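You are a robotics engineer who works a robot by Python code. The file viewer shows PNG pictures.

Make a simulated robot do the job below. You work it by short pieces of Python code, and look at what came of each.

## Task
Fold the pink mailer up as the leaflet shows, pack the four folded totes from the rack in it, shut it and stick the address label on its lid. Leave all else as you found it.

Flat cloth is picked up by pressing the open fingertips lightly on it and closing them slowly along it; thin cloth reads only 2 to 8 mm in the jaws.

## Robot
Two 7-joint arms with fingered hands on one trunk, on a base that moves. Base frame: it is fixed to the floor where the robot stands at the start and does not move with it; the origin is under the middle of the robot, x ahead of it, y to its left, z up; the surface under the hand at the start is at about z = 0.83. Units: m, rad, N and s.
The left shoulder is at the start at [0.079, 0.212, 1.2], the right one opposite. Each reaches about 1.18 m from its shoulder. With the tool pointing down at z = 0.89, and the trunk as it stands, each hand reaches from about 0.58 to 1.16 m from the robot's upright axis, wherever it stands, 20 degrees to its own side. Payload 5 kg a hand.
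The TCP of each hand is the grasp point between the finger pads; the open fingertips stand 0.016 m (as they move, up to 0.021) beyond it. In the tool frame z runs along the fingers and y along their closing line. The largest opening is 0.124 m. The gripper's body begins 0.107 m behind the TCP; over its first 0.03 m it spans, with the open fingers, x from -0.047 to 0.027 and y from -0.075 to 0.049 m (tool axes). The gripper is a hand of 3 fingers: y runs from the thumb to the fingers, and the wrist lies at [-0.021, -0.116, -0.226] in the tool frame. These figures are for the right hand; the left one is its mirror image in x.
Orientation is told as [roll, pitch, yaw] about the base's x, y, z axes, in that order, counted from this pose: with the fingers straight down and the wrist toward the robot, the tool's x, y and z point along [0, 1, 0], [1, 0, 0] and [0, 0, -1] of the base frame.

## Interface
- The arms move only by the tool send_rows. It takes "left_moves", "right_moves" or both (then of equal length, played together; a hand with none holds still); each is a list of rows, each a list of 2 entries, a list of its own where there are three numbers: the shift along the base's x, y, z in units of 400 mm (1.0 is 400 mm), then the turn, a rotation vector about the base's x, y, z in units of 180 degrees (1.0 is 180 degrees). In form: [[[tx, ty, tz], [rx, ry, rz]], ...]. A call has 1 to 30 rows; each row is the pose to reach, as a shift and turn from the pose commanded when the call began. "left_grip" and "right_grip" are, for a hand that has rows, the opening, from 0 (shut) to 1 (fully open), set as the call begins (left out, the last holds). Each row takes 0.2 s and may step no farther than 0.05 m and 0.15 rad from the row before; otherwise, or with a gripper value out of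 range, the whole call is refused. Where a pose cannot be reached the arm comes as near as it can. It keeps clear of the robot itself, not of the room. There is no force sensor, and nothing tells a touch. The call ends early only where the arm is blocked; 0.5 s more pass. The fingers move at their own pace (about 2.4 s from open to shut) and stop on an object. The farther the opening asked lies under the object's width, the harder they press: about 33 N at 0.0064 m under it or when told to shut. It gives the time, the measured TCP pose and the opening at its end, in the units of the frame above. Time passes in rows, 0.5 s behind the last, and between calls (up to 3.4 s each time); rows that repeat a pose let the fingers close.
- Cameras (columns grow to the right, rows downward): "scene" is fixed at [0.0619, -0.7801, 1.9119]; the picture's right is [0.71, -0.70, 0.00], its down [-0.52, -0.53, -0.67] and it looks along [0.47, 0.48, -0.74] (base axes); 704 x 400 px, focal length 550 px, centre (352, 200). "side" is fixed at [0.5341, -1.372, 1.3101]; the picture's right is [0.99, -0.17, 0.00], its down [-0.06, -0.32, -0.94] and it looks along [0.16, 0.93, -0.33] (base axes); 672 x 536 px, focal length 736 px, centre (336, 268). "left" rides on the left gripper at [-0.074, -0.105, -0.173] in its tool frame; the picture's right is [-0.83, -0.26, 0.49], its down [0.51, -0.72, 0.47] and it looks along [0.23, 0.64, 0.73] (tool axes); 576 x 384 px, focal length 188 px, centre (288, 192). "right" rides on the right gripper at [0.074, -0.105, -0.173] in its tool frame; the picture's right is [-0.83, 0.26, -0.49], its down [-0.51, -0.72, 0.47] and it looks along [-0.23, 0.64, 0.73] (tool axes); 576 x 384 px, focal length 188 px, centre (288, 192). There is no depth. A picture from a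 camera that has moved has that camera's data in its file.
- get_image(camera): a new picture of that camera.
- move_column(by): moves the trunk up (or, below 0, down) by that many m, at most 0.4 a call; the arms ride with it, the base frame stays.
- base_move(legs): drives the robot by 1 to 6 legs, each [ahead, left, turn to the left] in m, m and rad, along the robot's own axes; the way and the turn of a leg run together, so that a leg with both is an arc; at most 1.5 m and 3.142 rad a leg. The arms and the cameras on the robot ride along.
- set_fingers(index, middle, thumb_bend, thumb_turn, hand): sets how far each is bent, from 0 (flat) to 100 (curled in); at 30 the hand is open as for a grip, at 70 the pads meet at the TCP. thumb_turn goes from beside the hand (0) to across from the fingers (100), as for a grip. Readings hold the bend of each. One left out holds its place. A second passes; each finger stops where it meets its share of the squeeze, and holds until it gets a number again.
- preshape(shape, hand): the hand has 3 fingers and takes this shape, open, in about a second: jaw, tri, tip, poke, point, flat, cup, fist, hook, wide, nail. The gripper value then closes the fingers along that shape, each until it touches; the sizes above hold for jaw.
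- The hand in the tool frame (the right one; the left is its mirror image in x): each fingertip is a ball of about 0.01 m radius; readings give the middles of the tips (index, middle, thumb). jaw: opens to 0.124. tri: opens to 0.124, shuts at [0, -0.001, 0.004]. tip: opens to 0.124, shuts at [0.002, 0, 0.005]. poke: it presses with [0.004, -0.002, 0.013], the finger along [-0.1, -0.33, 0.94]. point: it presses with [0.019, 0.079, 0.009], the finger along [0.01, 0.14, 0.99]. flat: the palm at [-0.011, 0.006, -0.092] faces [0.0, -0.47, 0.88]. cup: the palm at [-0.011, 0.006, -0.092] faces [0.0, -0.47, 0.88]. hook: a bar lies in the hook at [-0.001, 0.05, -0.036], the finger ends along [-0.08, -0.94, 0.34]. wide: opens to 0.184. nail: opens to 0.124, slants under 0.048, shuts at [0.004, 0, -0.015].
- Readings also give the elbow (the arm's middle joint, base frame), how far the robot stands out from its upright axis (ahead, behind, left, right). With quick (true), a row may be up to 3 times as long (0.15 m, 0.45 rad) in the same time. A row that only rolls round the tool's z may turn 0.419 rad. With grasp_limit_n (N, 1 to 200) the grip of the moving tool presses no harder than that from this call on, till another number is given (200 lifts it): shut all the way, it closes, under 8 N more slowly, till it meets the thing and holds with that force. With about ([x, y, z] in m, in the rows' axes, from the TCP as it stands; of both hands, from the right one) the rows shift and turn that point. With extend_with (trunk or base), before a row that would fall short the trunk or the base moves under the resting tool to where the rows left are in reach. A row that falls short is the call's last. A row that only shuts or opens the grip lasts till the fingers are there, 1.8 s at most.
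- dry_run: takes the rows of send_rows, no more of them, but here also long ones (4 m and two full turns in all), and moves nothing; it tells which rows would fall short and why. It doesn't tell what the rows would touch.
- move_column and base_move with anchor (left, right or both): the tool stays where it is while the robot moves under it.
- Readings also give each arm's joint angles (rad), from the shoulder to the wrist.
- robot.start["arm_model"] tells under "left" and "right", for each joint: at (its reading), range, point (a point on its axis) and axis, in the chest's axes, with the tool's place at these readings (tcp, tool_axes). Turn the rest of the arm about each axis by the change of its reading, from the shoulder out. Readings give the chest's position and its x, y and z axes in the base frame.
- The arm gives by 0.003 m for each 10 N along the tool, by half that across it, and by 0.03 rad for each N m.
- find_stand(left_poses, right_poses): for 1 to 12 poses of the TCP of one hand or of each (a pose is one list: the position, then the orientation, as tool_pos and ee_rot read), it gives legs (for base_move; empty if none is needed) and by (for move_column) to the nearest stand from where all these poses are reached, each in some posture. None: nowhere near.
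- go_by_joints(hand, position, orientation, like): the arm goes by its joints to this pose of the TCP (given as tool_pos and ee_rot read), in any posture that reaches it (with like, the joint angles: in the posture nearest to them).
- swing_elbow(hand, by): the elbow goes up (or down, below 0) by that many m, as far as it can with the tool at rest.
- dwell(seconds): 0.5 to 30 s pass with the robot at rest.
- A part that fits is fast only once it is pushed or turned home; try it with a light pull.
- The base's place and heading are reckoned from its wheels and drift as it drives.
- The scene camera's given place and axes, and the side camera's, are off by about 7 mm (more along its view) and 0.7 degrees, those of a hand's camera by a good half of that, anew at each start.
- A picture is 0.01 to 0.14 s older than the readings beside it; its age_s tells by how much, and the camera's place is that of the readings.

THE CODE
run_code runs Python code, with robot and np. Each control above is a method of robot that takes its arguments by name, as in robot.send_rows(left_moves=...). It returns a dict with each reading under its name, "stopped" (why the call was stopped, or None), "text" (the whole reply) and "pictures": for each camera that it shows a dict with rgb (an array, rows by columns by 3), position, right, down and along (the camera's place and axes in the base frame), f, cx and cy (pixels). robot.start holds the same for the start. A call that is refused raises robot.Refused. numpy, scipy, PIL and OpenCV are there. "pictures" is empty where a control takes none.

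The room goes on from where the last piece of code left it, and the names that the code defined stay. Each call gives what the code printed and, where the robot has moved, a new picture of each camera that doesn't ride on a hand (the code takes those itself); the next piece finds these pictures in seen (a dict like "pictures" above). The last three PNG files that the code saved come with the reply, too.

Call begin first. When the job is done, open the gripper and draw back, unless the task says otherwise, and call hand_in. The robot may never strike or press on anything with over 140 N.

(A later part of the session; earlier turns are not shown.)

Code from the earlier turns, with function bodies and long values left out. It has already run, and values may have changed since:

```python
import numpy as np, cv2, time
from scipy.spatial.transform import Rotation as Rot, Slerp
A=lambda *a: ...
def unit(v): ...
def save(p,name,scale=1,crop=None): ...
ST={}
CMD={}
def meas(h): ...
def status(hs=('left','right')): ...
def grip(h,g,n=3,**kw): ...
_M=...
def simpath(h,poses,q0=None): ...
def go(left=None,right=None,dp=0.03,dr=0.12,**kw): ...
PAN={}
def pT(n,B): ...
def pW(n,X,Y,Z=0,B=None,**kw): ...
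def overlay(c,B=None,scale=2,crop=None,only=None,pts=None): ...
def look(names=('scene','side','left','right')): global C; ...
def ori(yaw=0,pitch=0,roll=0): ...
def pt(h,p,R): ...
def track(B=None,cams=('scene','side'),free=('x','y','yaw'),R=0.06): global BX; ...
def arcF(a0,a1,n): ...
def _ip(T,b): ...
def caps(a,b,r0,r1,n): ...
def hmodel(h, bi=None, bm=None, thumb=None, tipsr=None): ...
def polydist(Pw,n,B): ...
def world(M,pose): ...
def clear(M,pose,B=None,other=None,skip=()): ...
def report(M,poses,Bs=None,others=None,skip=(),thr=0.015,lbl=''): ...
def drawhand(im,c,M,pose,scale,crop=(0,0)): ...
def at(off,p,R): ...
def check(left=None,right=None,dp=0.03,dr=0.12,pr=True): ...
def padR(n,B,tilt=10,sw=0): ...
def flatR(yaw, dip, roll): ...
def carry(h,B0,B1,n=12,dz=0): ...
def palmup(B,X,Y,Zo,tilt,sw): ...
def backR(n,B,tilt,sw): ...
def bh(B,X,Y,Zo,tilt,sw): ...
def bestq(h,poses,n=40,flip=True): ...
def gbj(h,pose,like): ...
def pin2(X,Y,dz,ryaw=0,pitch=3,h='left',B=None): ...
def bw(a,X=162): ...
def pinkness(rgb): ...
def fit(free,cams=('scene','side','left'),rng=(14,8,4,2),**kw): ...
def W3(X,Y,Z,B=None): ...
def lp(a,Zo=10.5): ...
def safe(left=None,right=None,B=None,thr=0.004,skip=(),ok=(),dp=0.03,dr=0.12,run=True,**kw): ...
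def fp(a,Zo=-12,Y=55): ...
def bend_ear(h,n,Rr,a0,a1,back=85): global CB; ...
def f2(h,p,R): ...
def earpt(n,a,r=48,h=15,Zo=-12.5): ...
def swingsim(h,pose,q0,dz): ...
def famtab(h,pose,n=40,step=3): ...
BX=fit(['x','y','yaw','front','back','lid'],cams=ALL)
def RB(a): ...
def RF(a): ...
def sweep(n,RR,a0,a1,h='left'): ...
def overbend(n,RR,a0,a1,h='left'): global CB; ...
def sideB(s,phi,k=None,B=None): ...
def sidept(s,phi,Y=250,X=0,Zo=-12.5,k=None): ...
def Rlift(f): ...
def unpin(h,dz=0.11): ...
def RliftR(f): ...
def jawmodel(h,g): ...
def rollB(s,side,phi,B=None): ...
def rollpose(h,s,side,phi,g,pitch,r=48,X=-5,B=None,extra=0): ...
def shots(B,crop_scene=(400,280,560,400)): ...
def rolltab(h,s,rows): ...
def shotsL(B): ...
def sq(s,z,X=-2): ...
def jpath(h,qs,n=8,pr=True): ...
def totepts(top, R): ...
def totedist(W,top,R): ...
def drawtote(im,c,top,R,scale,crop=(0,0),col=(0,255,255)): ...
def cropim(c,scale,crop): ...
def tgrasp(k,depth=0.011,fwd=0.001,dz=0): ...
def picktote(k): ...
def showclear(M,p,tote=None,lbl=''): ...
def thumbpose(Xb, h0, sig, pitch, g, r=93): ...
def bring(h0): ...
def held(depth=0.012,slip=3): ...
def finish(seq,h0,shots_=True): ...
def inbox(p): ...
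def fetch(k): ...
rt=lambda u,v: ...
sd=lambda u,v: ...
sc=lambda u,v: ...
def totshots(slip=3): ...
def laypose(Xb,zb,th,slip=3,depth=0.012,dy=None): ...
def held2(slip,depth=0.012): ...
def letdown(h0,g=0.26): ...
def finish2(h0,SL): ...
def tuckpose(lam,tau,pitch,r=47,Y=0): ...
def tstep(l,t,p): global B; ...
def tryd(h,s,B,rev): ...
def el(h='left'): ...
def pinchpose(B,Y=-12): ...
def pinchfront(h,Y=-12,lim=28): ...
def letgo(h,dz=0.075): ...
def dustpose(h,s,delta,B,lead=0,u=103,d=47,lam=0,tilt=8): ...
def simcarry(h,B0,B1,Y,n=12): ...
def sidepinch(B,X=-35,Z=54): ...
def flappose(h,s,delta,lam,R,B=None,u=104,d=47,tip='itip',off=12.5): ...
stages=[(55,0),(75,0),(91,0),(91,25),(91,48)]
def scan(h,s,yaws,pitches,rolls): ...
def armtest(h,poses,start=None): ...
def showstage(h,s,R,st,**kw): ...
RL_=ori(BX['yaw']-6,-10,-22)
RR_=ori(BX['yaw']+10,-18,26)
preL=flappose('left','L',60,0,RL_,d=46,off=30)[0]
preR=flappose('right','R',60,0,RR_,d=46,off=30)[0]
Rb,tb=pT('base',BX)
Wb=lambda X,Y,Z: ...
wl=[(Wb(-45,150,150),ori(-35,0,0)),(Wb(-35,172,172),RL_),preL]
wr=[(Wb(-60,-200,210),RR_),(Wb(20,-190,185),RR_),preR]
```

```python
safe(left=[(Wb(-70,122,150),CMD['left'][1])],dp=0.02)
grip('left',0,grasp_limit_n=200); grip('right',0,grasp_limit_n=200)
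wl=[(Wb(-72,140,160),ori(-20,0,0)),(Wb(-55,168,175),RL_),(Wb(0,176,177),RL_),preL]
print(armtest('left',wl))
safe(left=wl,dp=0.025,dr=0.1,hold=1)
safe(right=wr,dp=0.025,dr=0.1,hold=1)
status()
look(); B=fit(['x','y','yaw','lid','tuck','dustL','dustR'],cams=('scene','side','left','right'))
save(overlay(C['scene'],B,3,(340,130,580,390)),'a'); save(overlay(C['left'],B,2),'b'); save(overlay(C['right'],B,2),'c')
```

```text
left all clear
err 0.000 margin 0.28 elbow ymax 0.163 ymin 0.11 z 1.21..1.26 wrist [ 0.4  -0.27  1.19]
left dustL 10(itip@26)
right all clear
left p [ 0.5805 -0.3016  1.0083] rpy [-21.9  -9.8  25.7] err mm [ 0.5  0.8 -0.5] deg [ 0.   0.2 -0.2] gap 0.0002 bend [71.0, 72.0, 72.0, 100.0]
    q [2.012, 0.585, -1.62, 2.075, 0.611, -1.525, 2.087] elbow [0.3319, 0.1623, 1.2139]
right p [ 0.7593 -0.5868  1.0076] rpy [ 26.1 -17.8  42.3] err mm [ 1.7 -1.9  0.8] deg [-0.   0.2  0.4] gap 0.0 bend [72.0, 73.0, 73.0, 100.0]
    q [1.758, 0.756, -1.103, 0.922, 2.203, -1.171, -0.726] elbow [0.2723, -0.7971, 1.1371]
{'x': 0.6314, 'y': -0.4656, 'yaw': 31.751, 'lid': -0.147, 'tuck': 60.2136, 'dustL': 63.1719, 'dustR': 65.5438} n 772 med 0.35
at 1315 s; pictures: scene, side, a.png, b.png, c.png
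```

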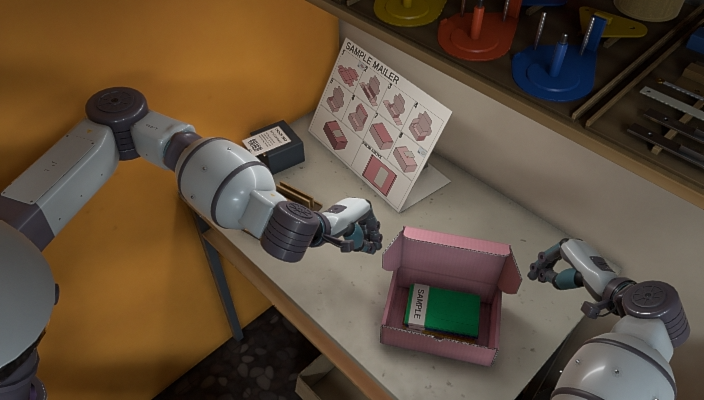

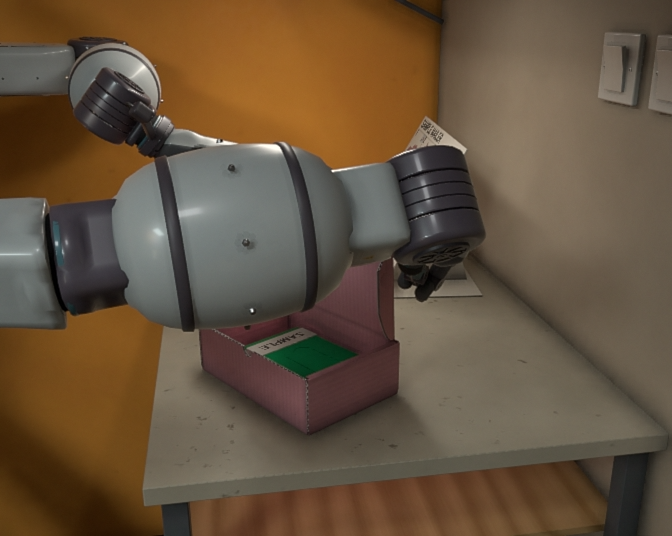

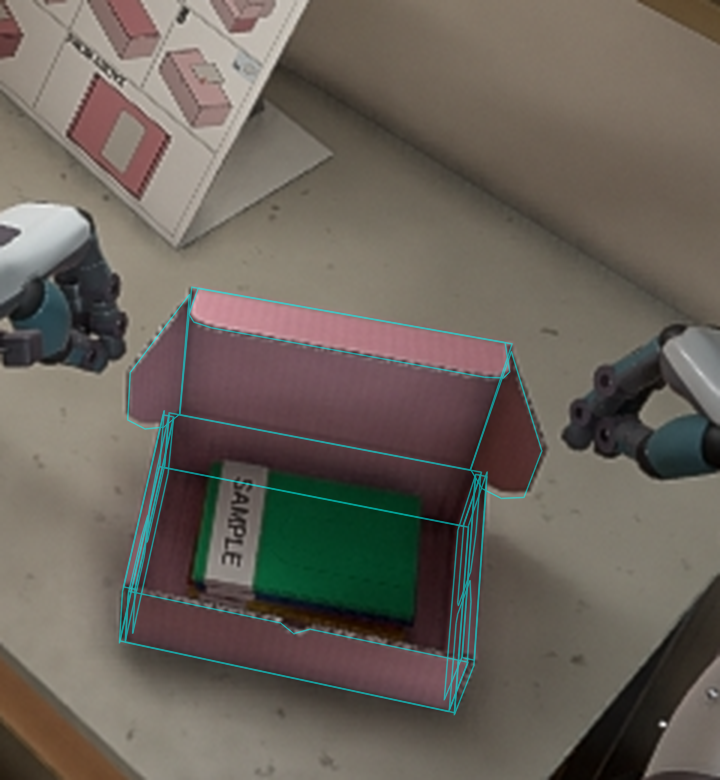

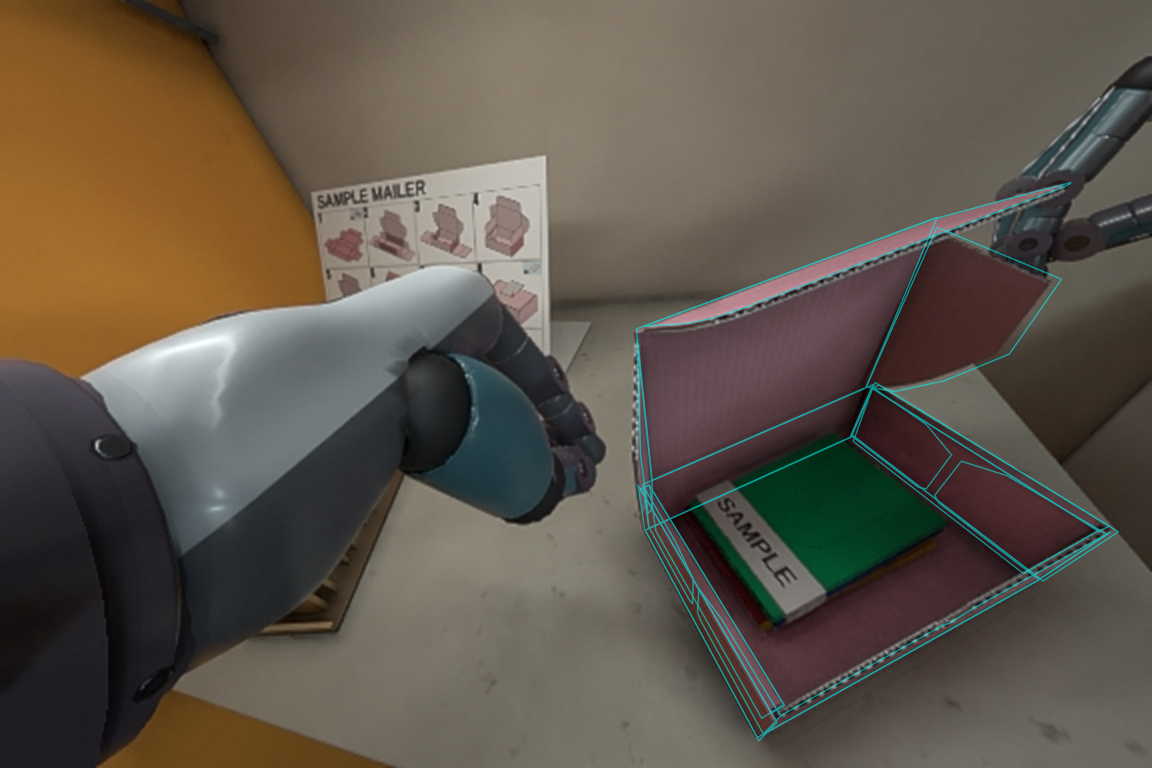

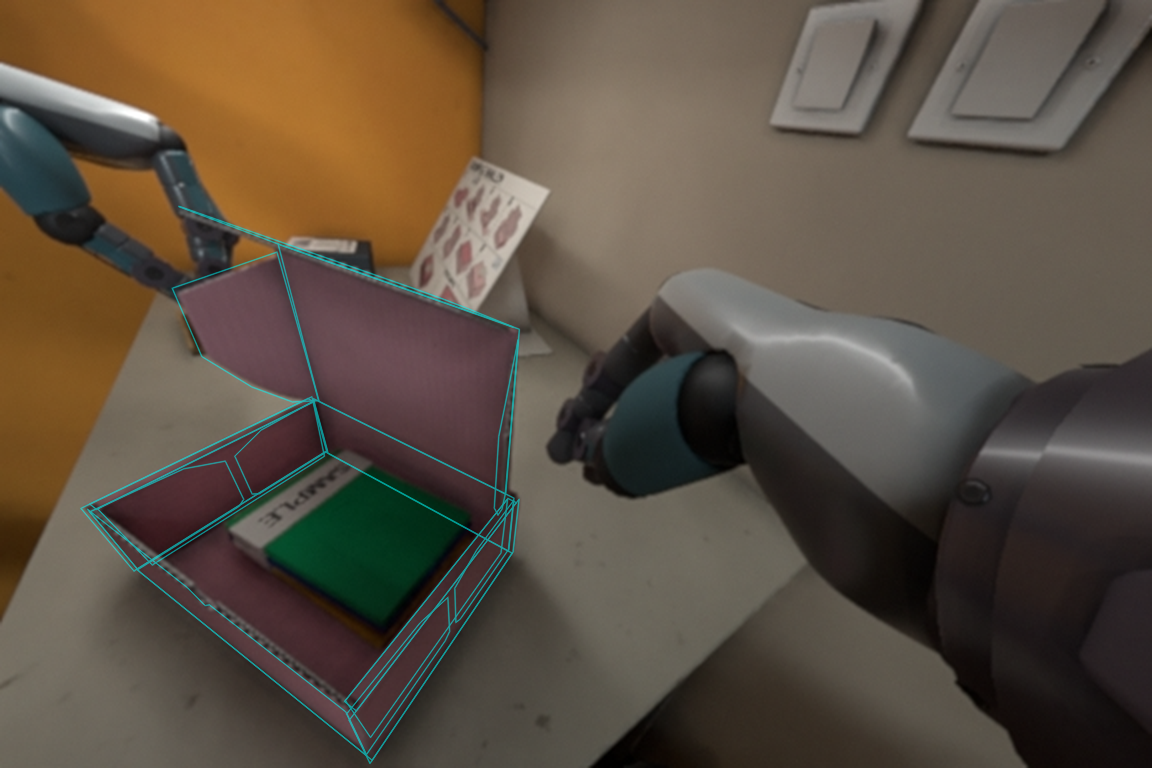

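```python
BX.update(B)
TIPS={h:np.array(ST[h+'_fingertips']) for h in('left','right')}; print(TIPS)
def flap2(h,delta,lam,u=104,d=43,off=12.5,B=None,dR=None):
    B=B or BX; s='L' if h=='left' else 'R'; sg=1 if s=='L' else -1; b=dict(B,lid=lam,**{'dust'+s:delta}); R=RL_ if h=='left' else RR_
    return at(TIPS[h][0],pW('dust'+s,150+u,sg*(107+d),-off,b),R)
des=[62,70,78,86,93]
go(left=[flap2('left',de,0) for de in des],right=[flap2('right',de,0) for de in des],dp=0.006,hold=2)
status(); print({h:np.round(ST[h+'_fingertips'][0],4) for h in('left','right')})
look(); B=fit(['x','y','yaw','lid','dustL','dustR'],cams=('scene','side','left','right'),dustL=90,dustR=90)
save(overlay(C['scene'],B,3,(340,130,580,390)),'a'); save(overlay(C['left'],B,2),'b'); save(overlay(C['right'],B,2),'c')
```

```text
{'left': array([[-0.0083,  0.0048,  0.0049],
       [ 0.015 ,  0.0008,  0.0024],
       [ 0.0021, -0.005 ,  0.0012]]), 'right': array([[ 0.0098,  0.0011,  0.0016],
       [-0.0152, -0.0001,  0.0009],
       [-0.0017,  0.0121, -0.0039]])}
left p [ 0.5887 -0.345   1.0099] rpy [-21.9  -9.8  25.7] err mm [-0.3 -2.8 -0.2] deg [ 0.   0.2 -0.2] gap 0.0002 bend [71.0, 72.0, 72.0, 100.0]
    q [2.019, 0.492, -1.621, 2.009, 0.62, -1.546, 2.105] elbow [0.351, 0.1253, 1.2124]
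right p [ 0.7279 -0.557   1.0067] rpy [ 26.1 -17.8  42.3] err mm [ 0.6 -1.8  0.3] deg [-0.   0.2  0.4] gap 0.0 bend [72.0, 73.0, 73.0, 100.0]
    q [1.724, 0.831, -1.126, 1.122, 2.197, -1.07, -0.639] elbow [0.2467, -0.824, 1.132]
{'left': array([-0.0083,  0.0048,  0.0049]), 'right': array([0.0098, 0.0011, 0.0016])}
{'x': 0.6289, 'y': -0.4687, 'yaw': 32.0086, 'lid': 1.237, 'dustL': 101.7335, 'dustR': 98.4938} n 858 med 0.57
at 1321 s; pictures: scene, side, a.png, b.png, c.png
```

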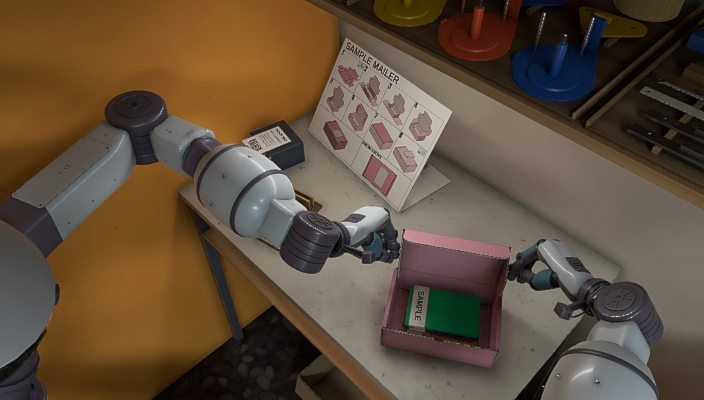

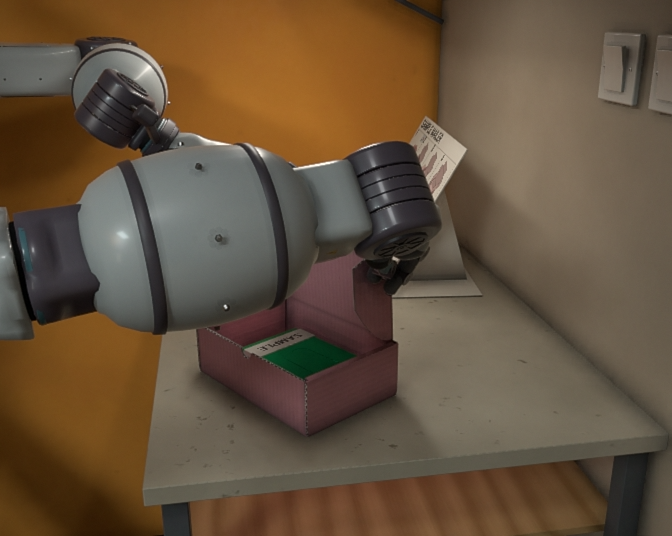

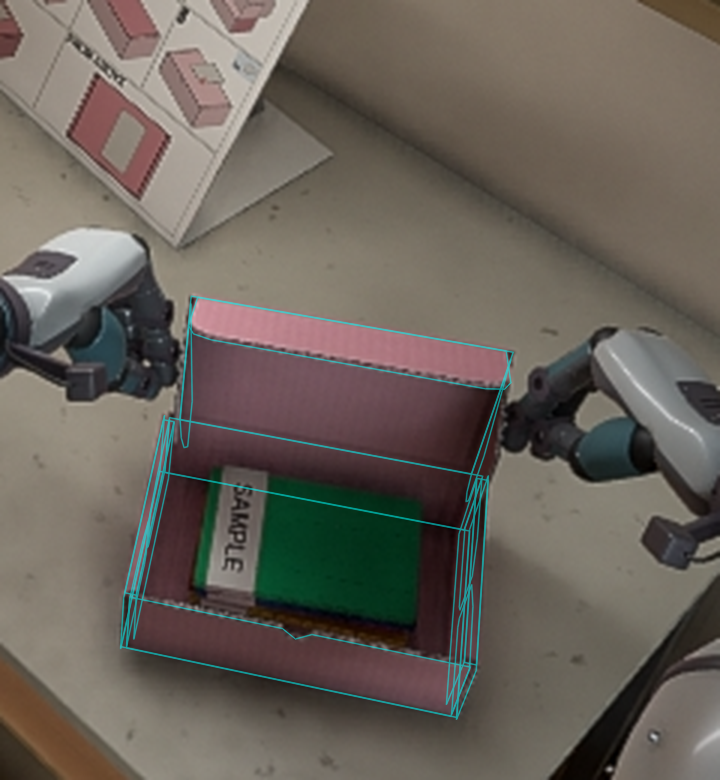

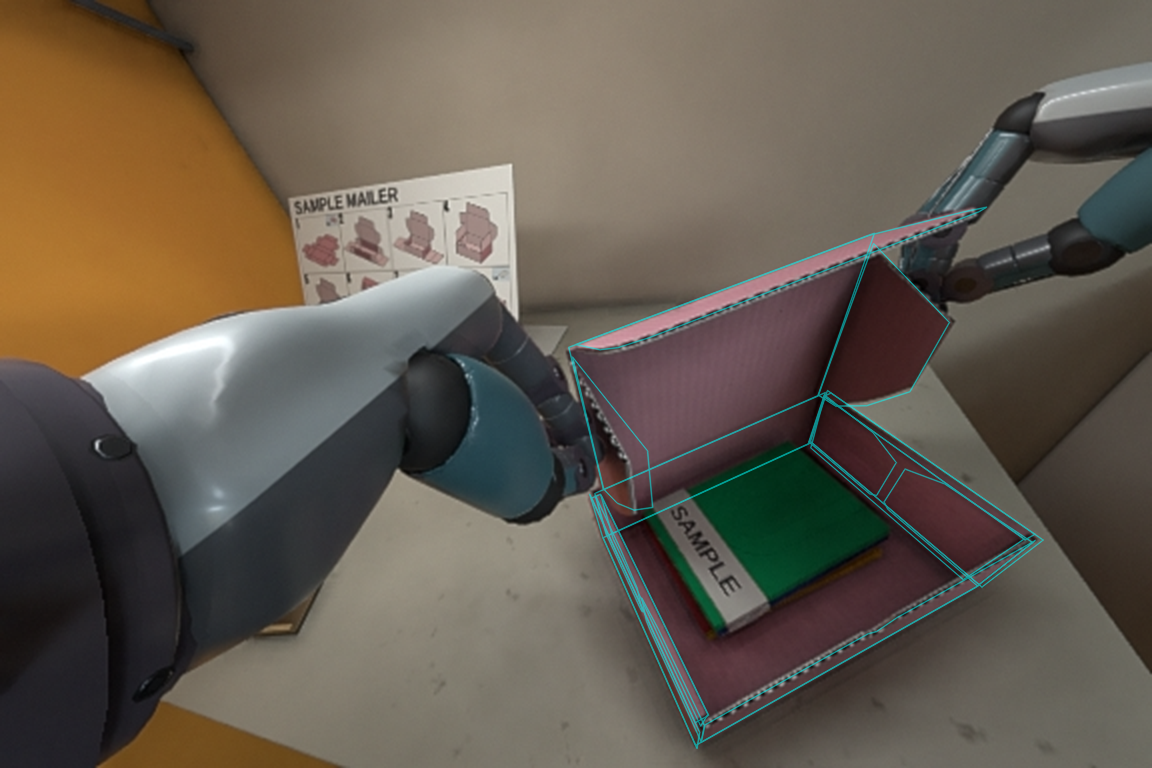

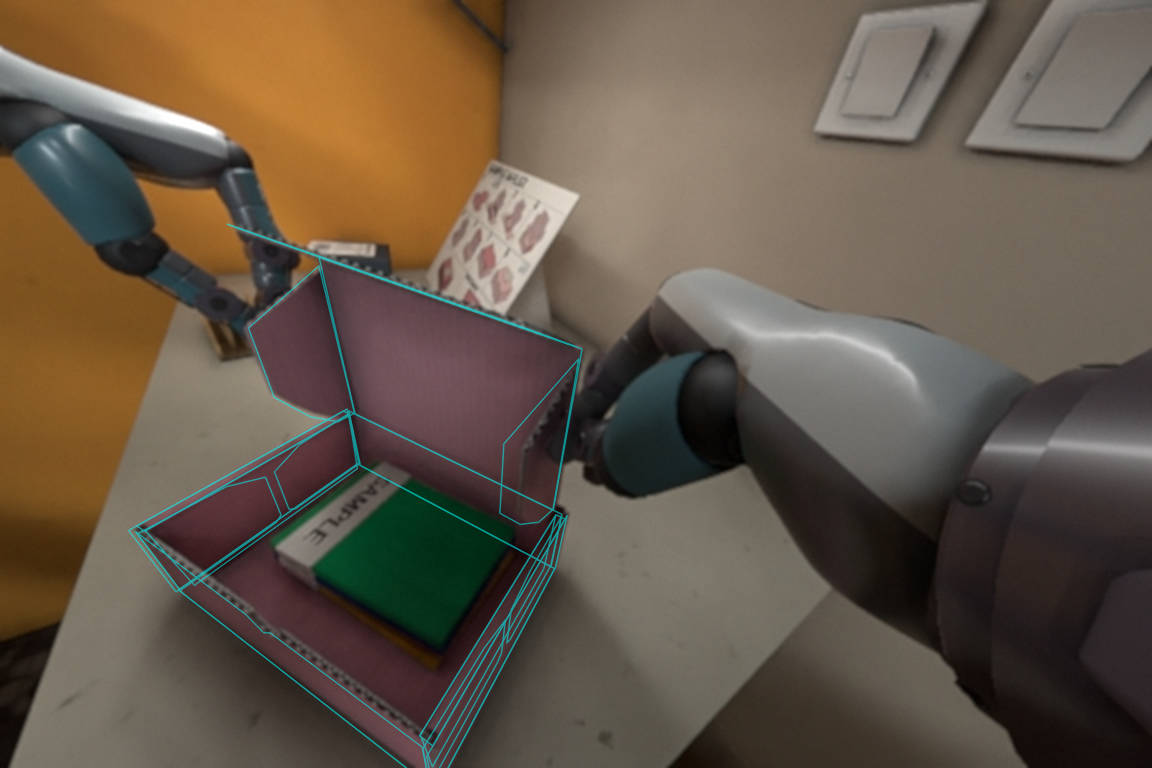

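```python
B=fit(['x','y','yaw','lid'],cams=('scene','side','left','right'),dustL=93,dustR=89)
# keep the hands' own centre line; take only the X position of the fit
BE=dict(BX)
dX=inbox(A(B['x'],B['y'],0.832))[0]; print('dX',dX, inbox(A(B['x'],B['y'],0.832)))
las=[0,4,9,14,18]
go(left=[flap2('left',95,la,B=BE) for la in las],right=[flap2('right',96,la,B=BE) for la in las],dp=0.005,hold=2)
status()
look(); B=fit(['x','y','yaw','lid'],cams=('scene','side','left','right'),dustL=93,dustR=91,lid=18)
save(overlay(C['scene'],B,3,(340,130,580,390)),'a'); save(overlay(C['left'],B,2),'b'); save(overlay(C['right'],B,2),'c')
```

```text
{'x': 0.6289, 'y': -0.4688, 'yaw': 32.022, 'lid': 1.2008} n 844 med 0.56
dX -3.8 [-3.8 -1.4  0. ]
left p [ 0.5643 -0.3605  0.9894] rpy [-21.9  -9.8  25.7] err mm [ 0.3 -1.  -2. ] deg [ 0.   0.2 -0.2] gap 0.0002 bend [71.0, 72.0, 72.0, 100.0]
    q [1.995, 0.461, -1.641, 2.044, 0.586, -1.59, 2.157] elbow [0.3565, 0.1109, 1.1987]
right p [ 0.7008 -0.5709  0.9872] rpy [ 26.1 -17.8  42.3] err mm [ 0.6 -1.7 -0.5] deg [-0.1  0.3  0.4] gap 0.0 bend [72.0, 73.0, 73.0, 100.0]
    q [1.667, 0.892, -1.107, 1.204, 2.206, -1.044, -0.646] elbow [0.2184, -0.845, 1.121]
{'x': 0.6269, 'y': -0.47, 'yaw': 31.96, 'lid': 5.0441} n 747 med 0.43
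at 1327 s; pictures: scene, side, a.png, b.png, c.png
```

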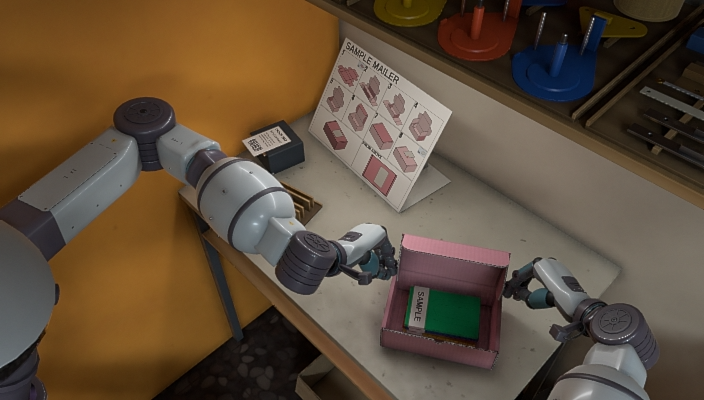

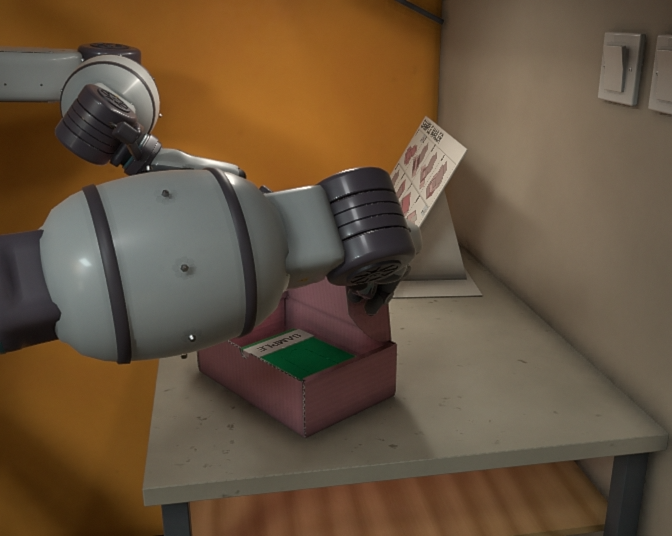

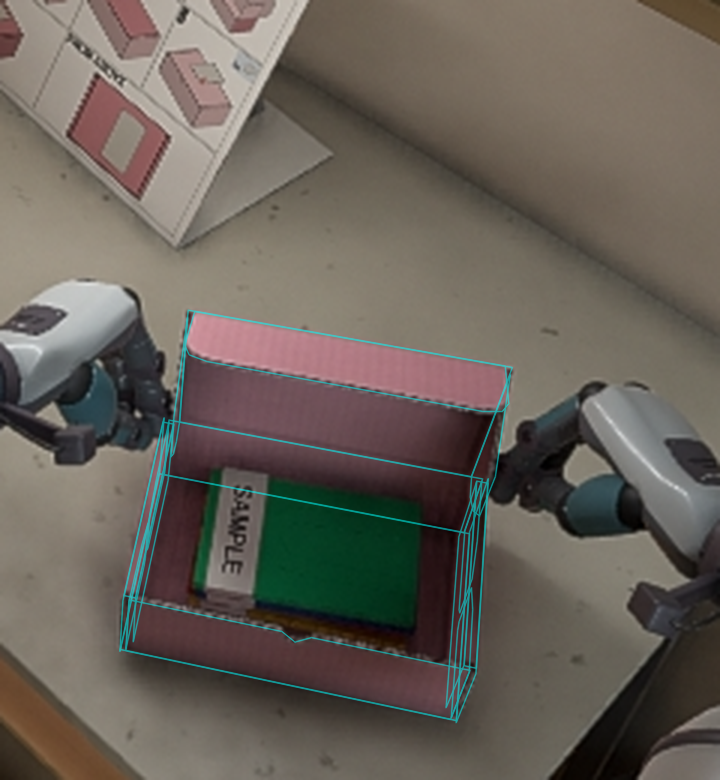

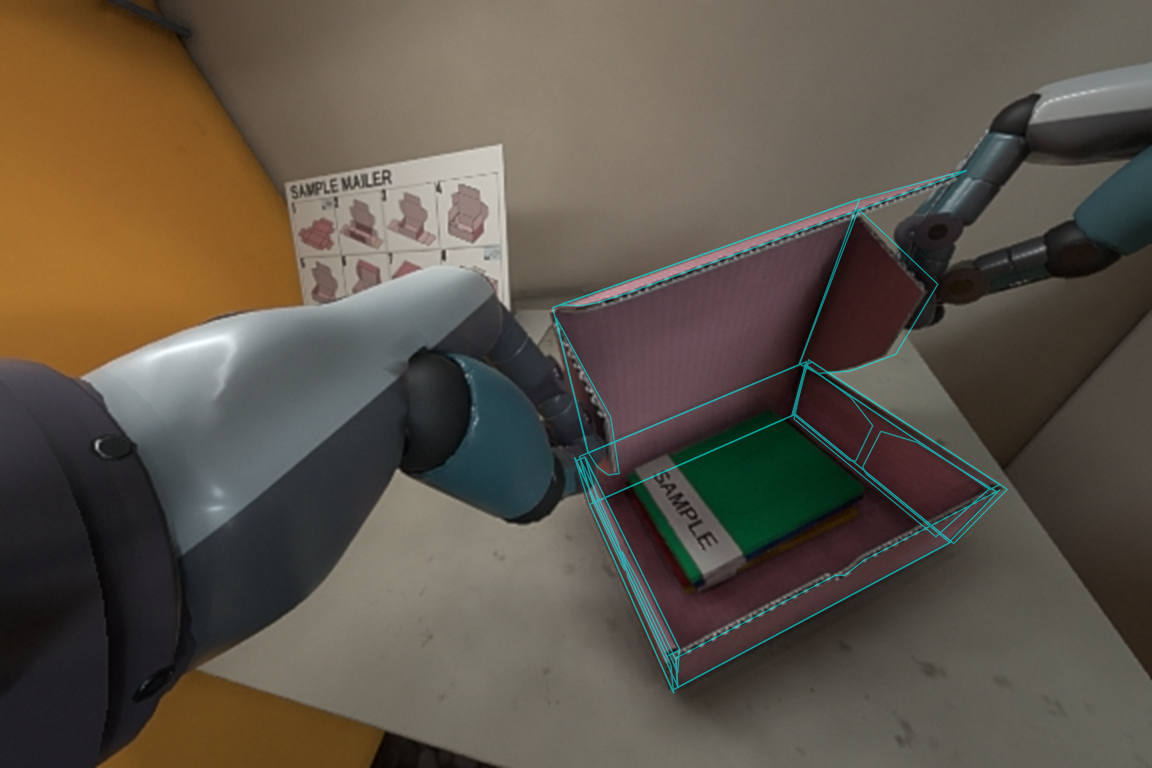

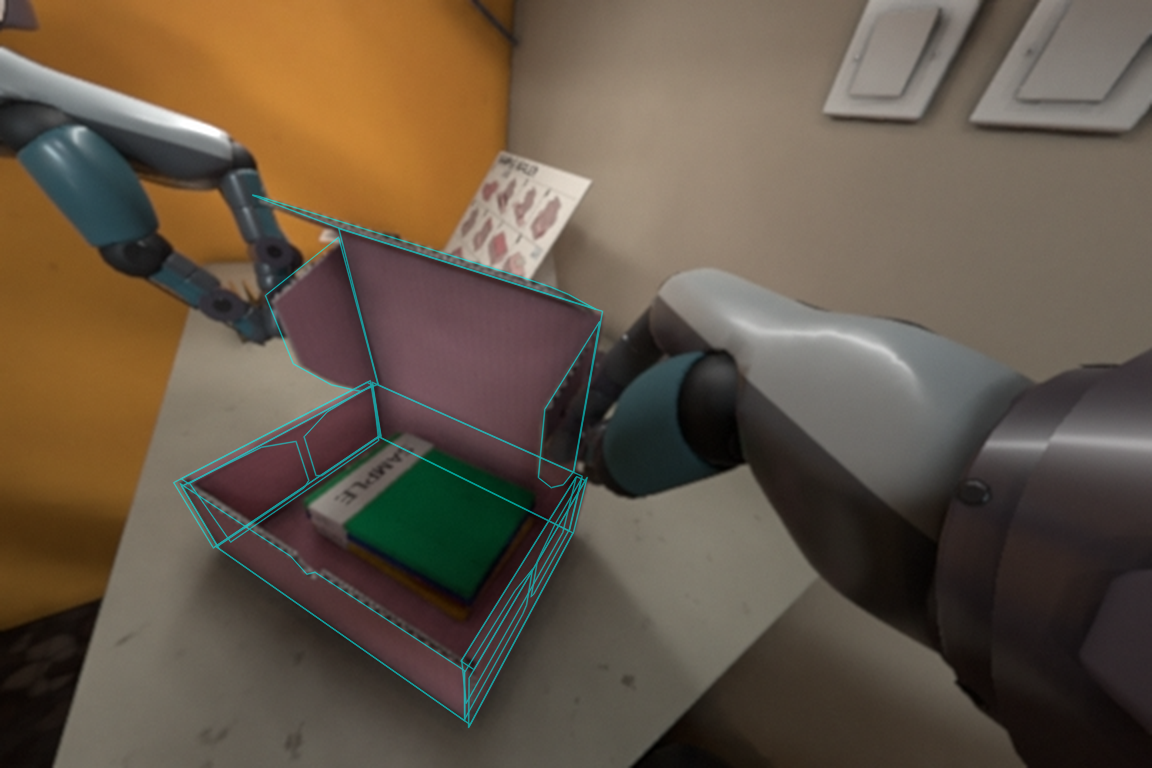

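```python
for h,s in(('left','L'),('right','R')):
    p,R=meas(h); Rf,tf=pT('dust'+s,B)
    print(h,[ (Rf.T@(p+R@t-tf)*1000).round(1) for t in TIPS[h]])
print(PAN['dustL'] if isinstance(PAN,dict) else [p for p in PAN if 'dustL' in str(p)[:30]])
save(C['left'],'a',6,(250,140,350,260)); save(C['right'],'b',6,(240,140,340,260)); save(C['side'],'c',6,(320,260,430,370))
```

```text
left [array([238.9, 166.6, -12.2]), array([232. , 166.5, -34.9]), array([237.6, 174.5, -24.6])]
right [array([ 240.5, -167.9,   -9.4]), array([ 229.8, -162.4,  -31.3]), array([ 242.6, -154.9,  -19.8])]
('lid', array([0.   , 0.107, 0.   ]), array([1., 0., 0.]), array([[0.151, 0.107, 0.   ],
       [0.156, 0.127, 0.   ],
       [0.18 , 0.151, 0.   ],
       [0.215, 0.173, 0.   ],
       [0.27 , 0.173, 0.   ],
       [0.293, 0.109, 0.   ]]))
at 1327 s; pictures: a.png, b.png, c.png
```

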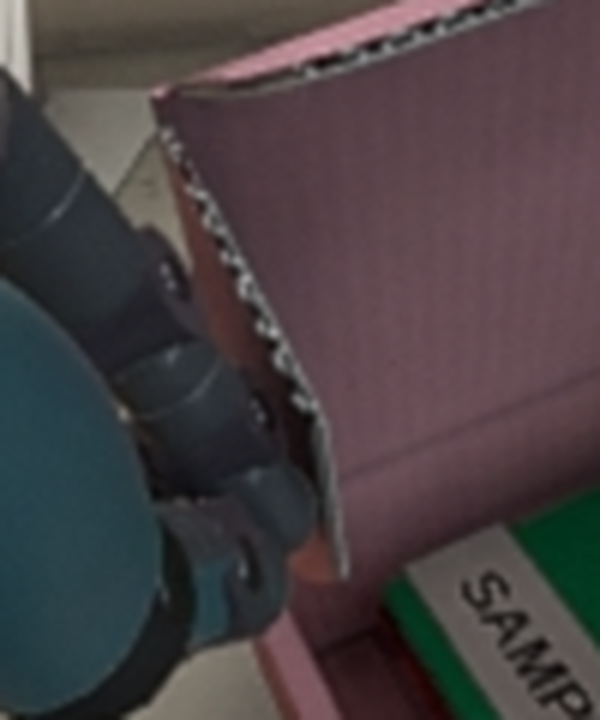

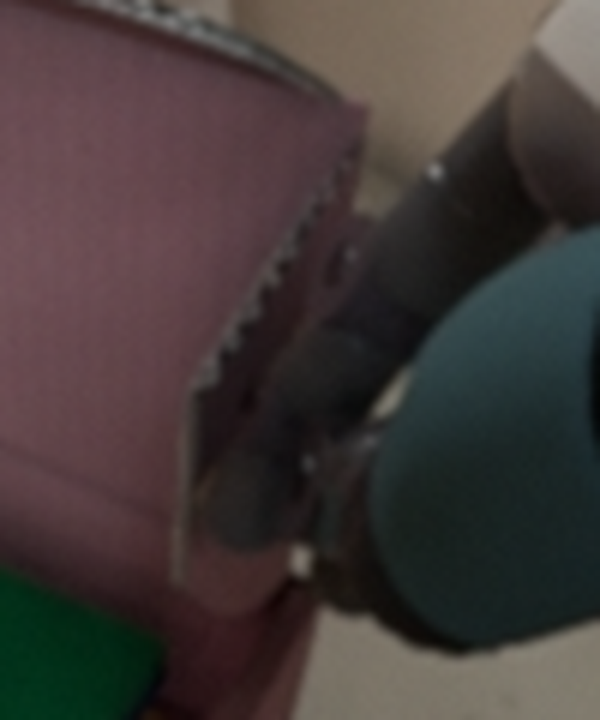

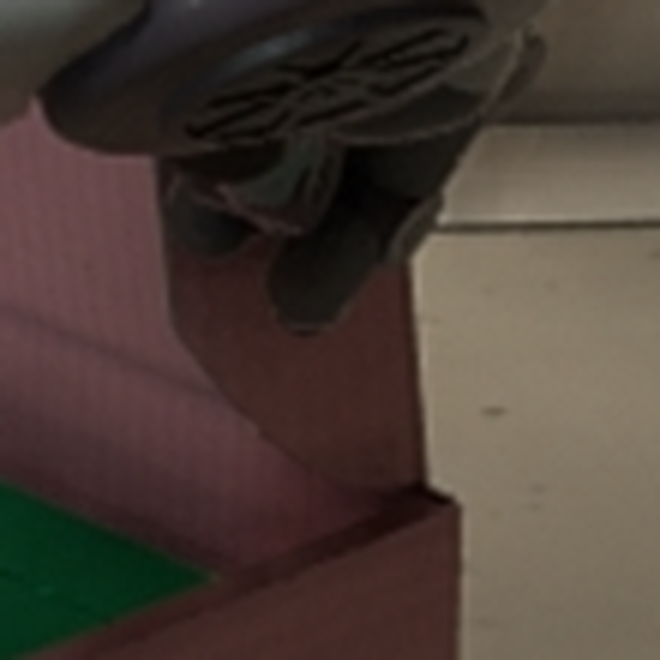

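```python
las=[14,9,5]
go(left=[flap2('left',95,la,B=BE) for la in las],right=[flap2('right',96,la,B=BE) for la in las],dp=0.005,hold=2)
look(); B=fit(['x','y','yaw','lid'],cams=('scene','side','left','right'),dustL=93,dustR=91,lid=-2)
print(inbox(A(B['x'],B['y'],0.832)))
for h,s in(('left','L'),('right','R')):
    p,R=meas(h); Rf,tf=pT('dust'+s,B)
    print(h,[ (Rf.T@(p+R@t-tf)*1000).round(1) for t in TIPS[h]])
save(overlay(C['scene'],B,3,(340,130,580,390)),'a'); save(overlay(C['left'],B,2),'b'); save(overlay(C['right'],B,2),'c')
```

```text
{'x': 0.6302, 'y': -0.4683, 'yaw': 31.686, 'lid': -3.8906} n 770 med 0.43
[-2.5 -1.7  0. ]
left [array([246.3, 163.8, -12.1]), array([239.3, 162.7, -34.7]), array([243.6, 171.4, -24.4])]
right [array([ 245.8, -163.1,   -8.6]), array([ 235.9, -155.9,  -30.4]), array([ 249.8, -150.5,  -19. ])]
at 1333 s; pictures: scene, side, a.png, b.png, c.png
```

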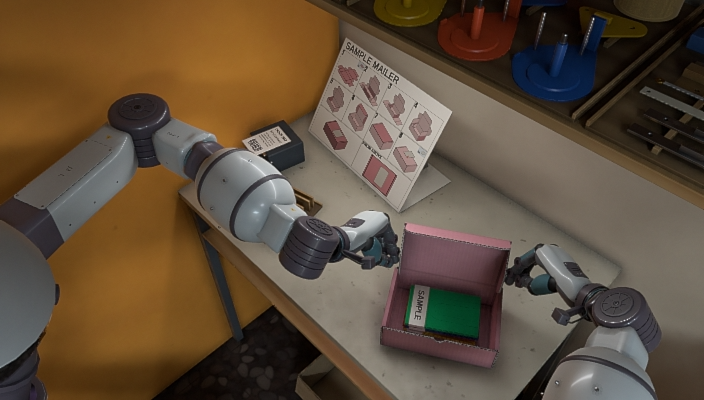

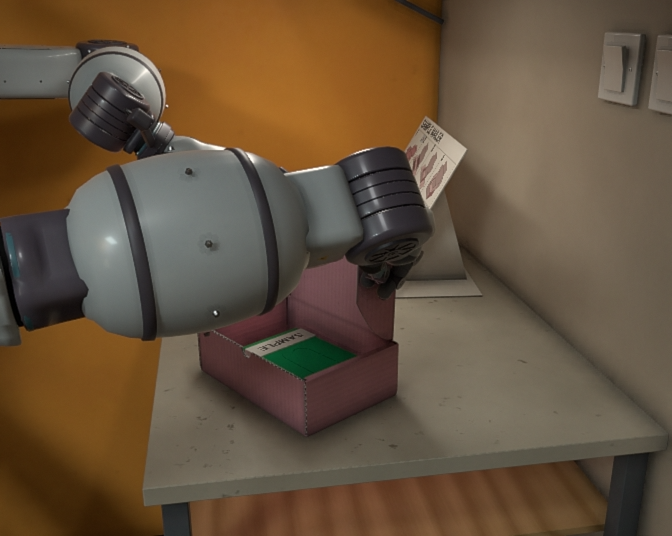

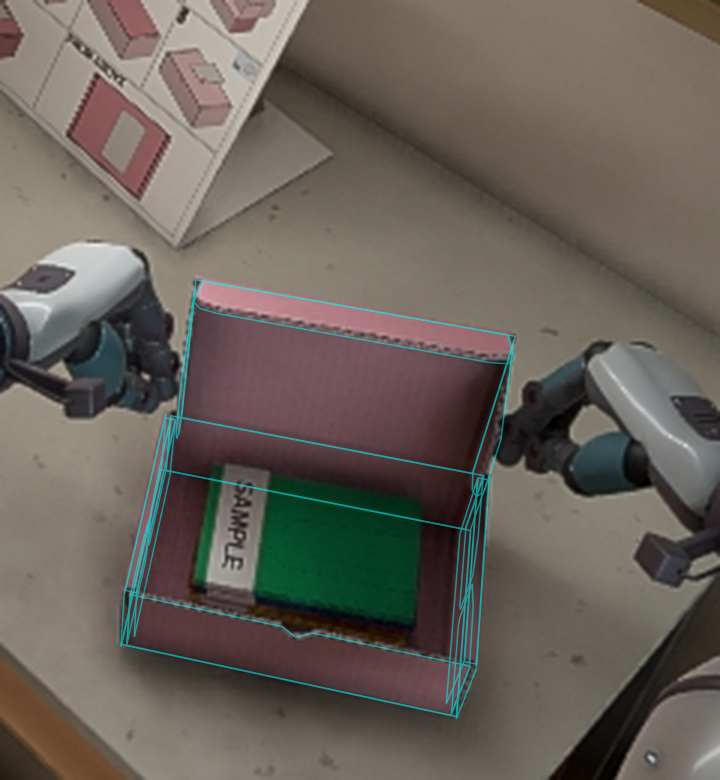

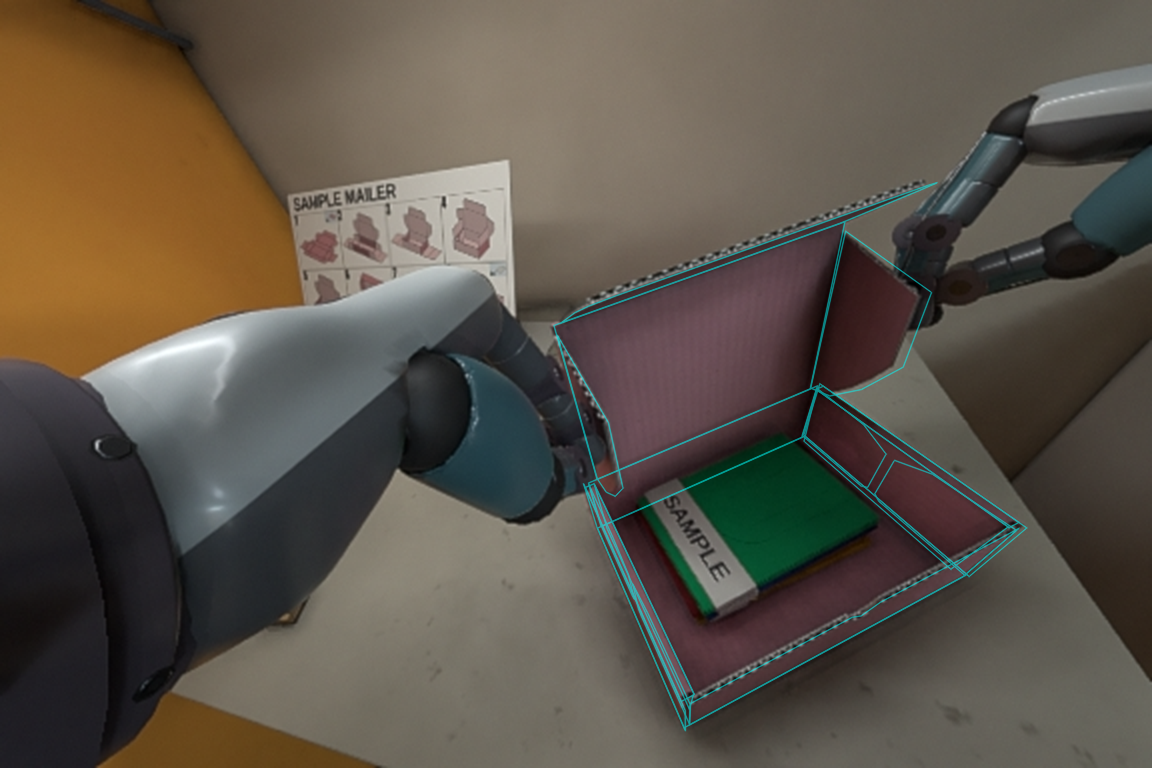

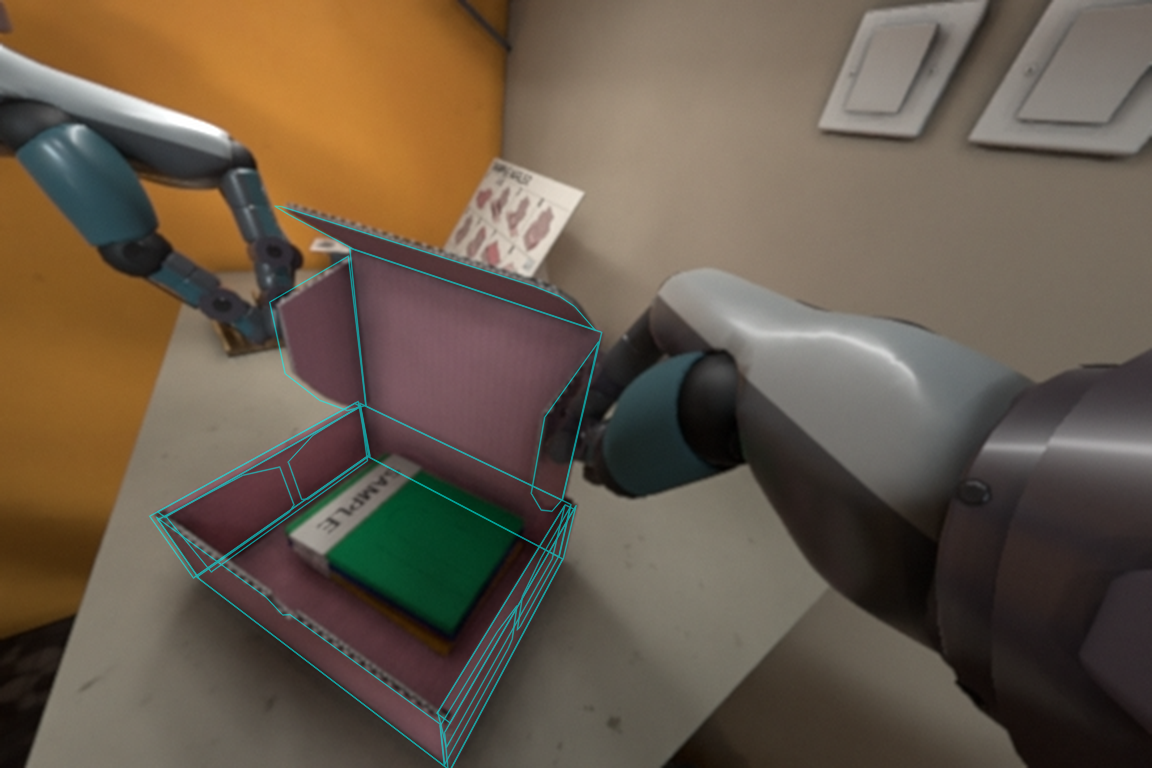

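```python
des=[(85,4),(75,3),(65,2)]
go(left=[flap2('left',de,la,B=BE) for de,la in des]+[preL],right=[flap2('right',de,la,B=BE) for de,la in des]+[preR],dp=0.008,hold=2)
look(); B=fit(['x','y','yaw','lid','tuck','dustL','dustR'],cams=('scene','side','left','right'),dustL=66,dustR=66,lid=-1)
save(overlay(C['scene'],B,3,(340,130,580,390)),'a'); save(overlay(C['left'],B,2),'b'); save(overlay(C['right'],B,2),'c')
def frontpinch(delta,lam,B=None,u=97,d=44,tilt=0,lead=0,out=0):
    B=B or BX; b=dict(B,lid=lam,dustR=delta)
    a=np.radians(B['yaw']-(90-delta-lead)*-1)   # heading of tool z: from the flap's edge to its crease
    z=A(np.cos(a),np.sin(a),0); y=A(-np.sin(a),np.cos(a),0)
    z=z*np.cos(np.radians(tilt))+A(0,0,-1)*np.sin(np.radians(tilt)); R=np.c_[np.cross(y,z),y,z]
    return at(A(-0.002,0,0.004+out),pW('dustR',150+u,-(107+d),-1,b),R),b
pz,b=frontpinch(65,0,B); print(unit(pW('dustR',250,-110,0,b)-pW('dustR',250,-170,0,b)),pz[1][:,2])
```

```text
{'x': 0.6356, 'y': -0.464, 'yaw': 31.8627, 'lid': -0.4994, 'tuck': 60.3333, 'dustL': 73.6104, 'dustR': 72.9836} n 671 med 0.43
[0.5466 0.8374 0.    ] [0.5466 0.8374 0.    ]
at 1339 s; pictures: scene, side, a.png, b.png, c.png
```

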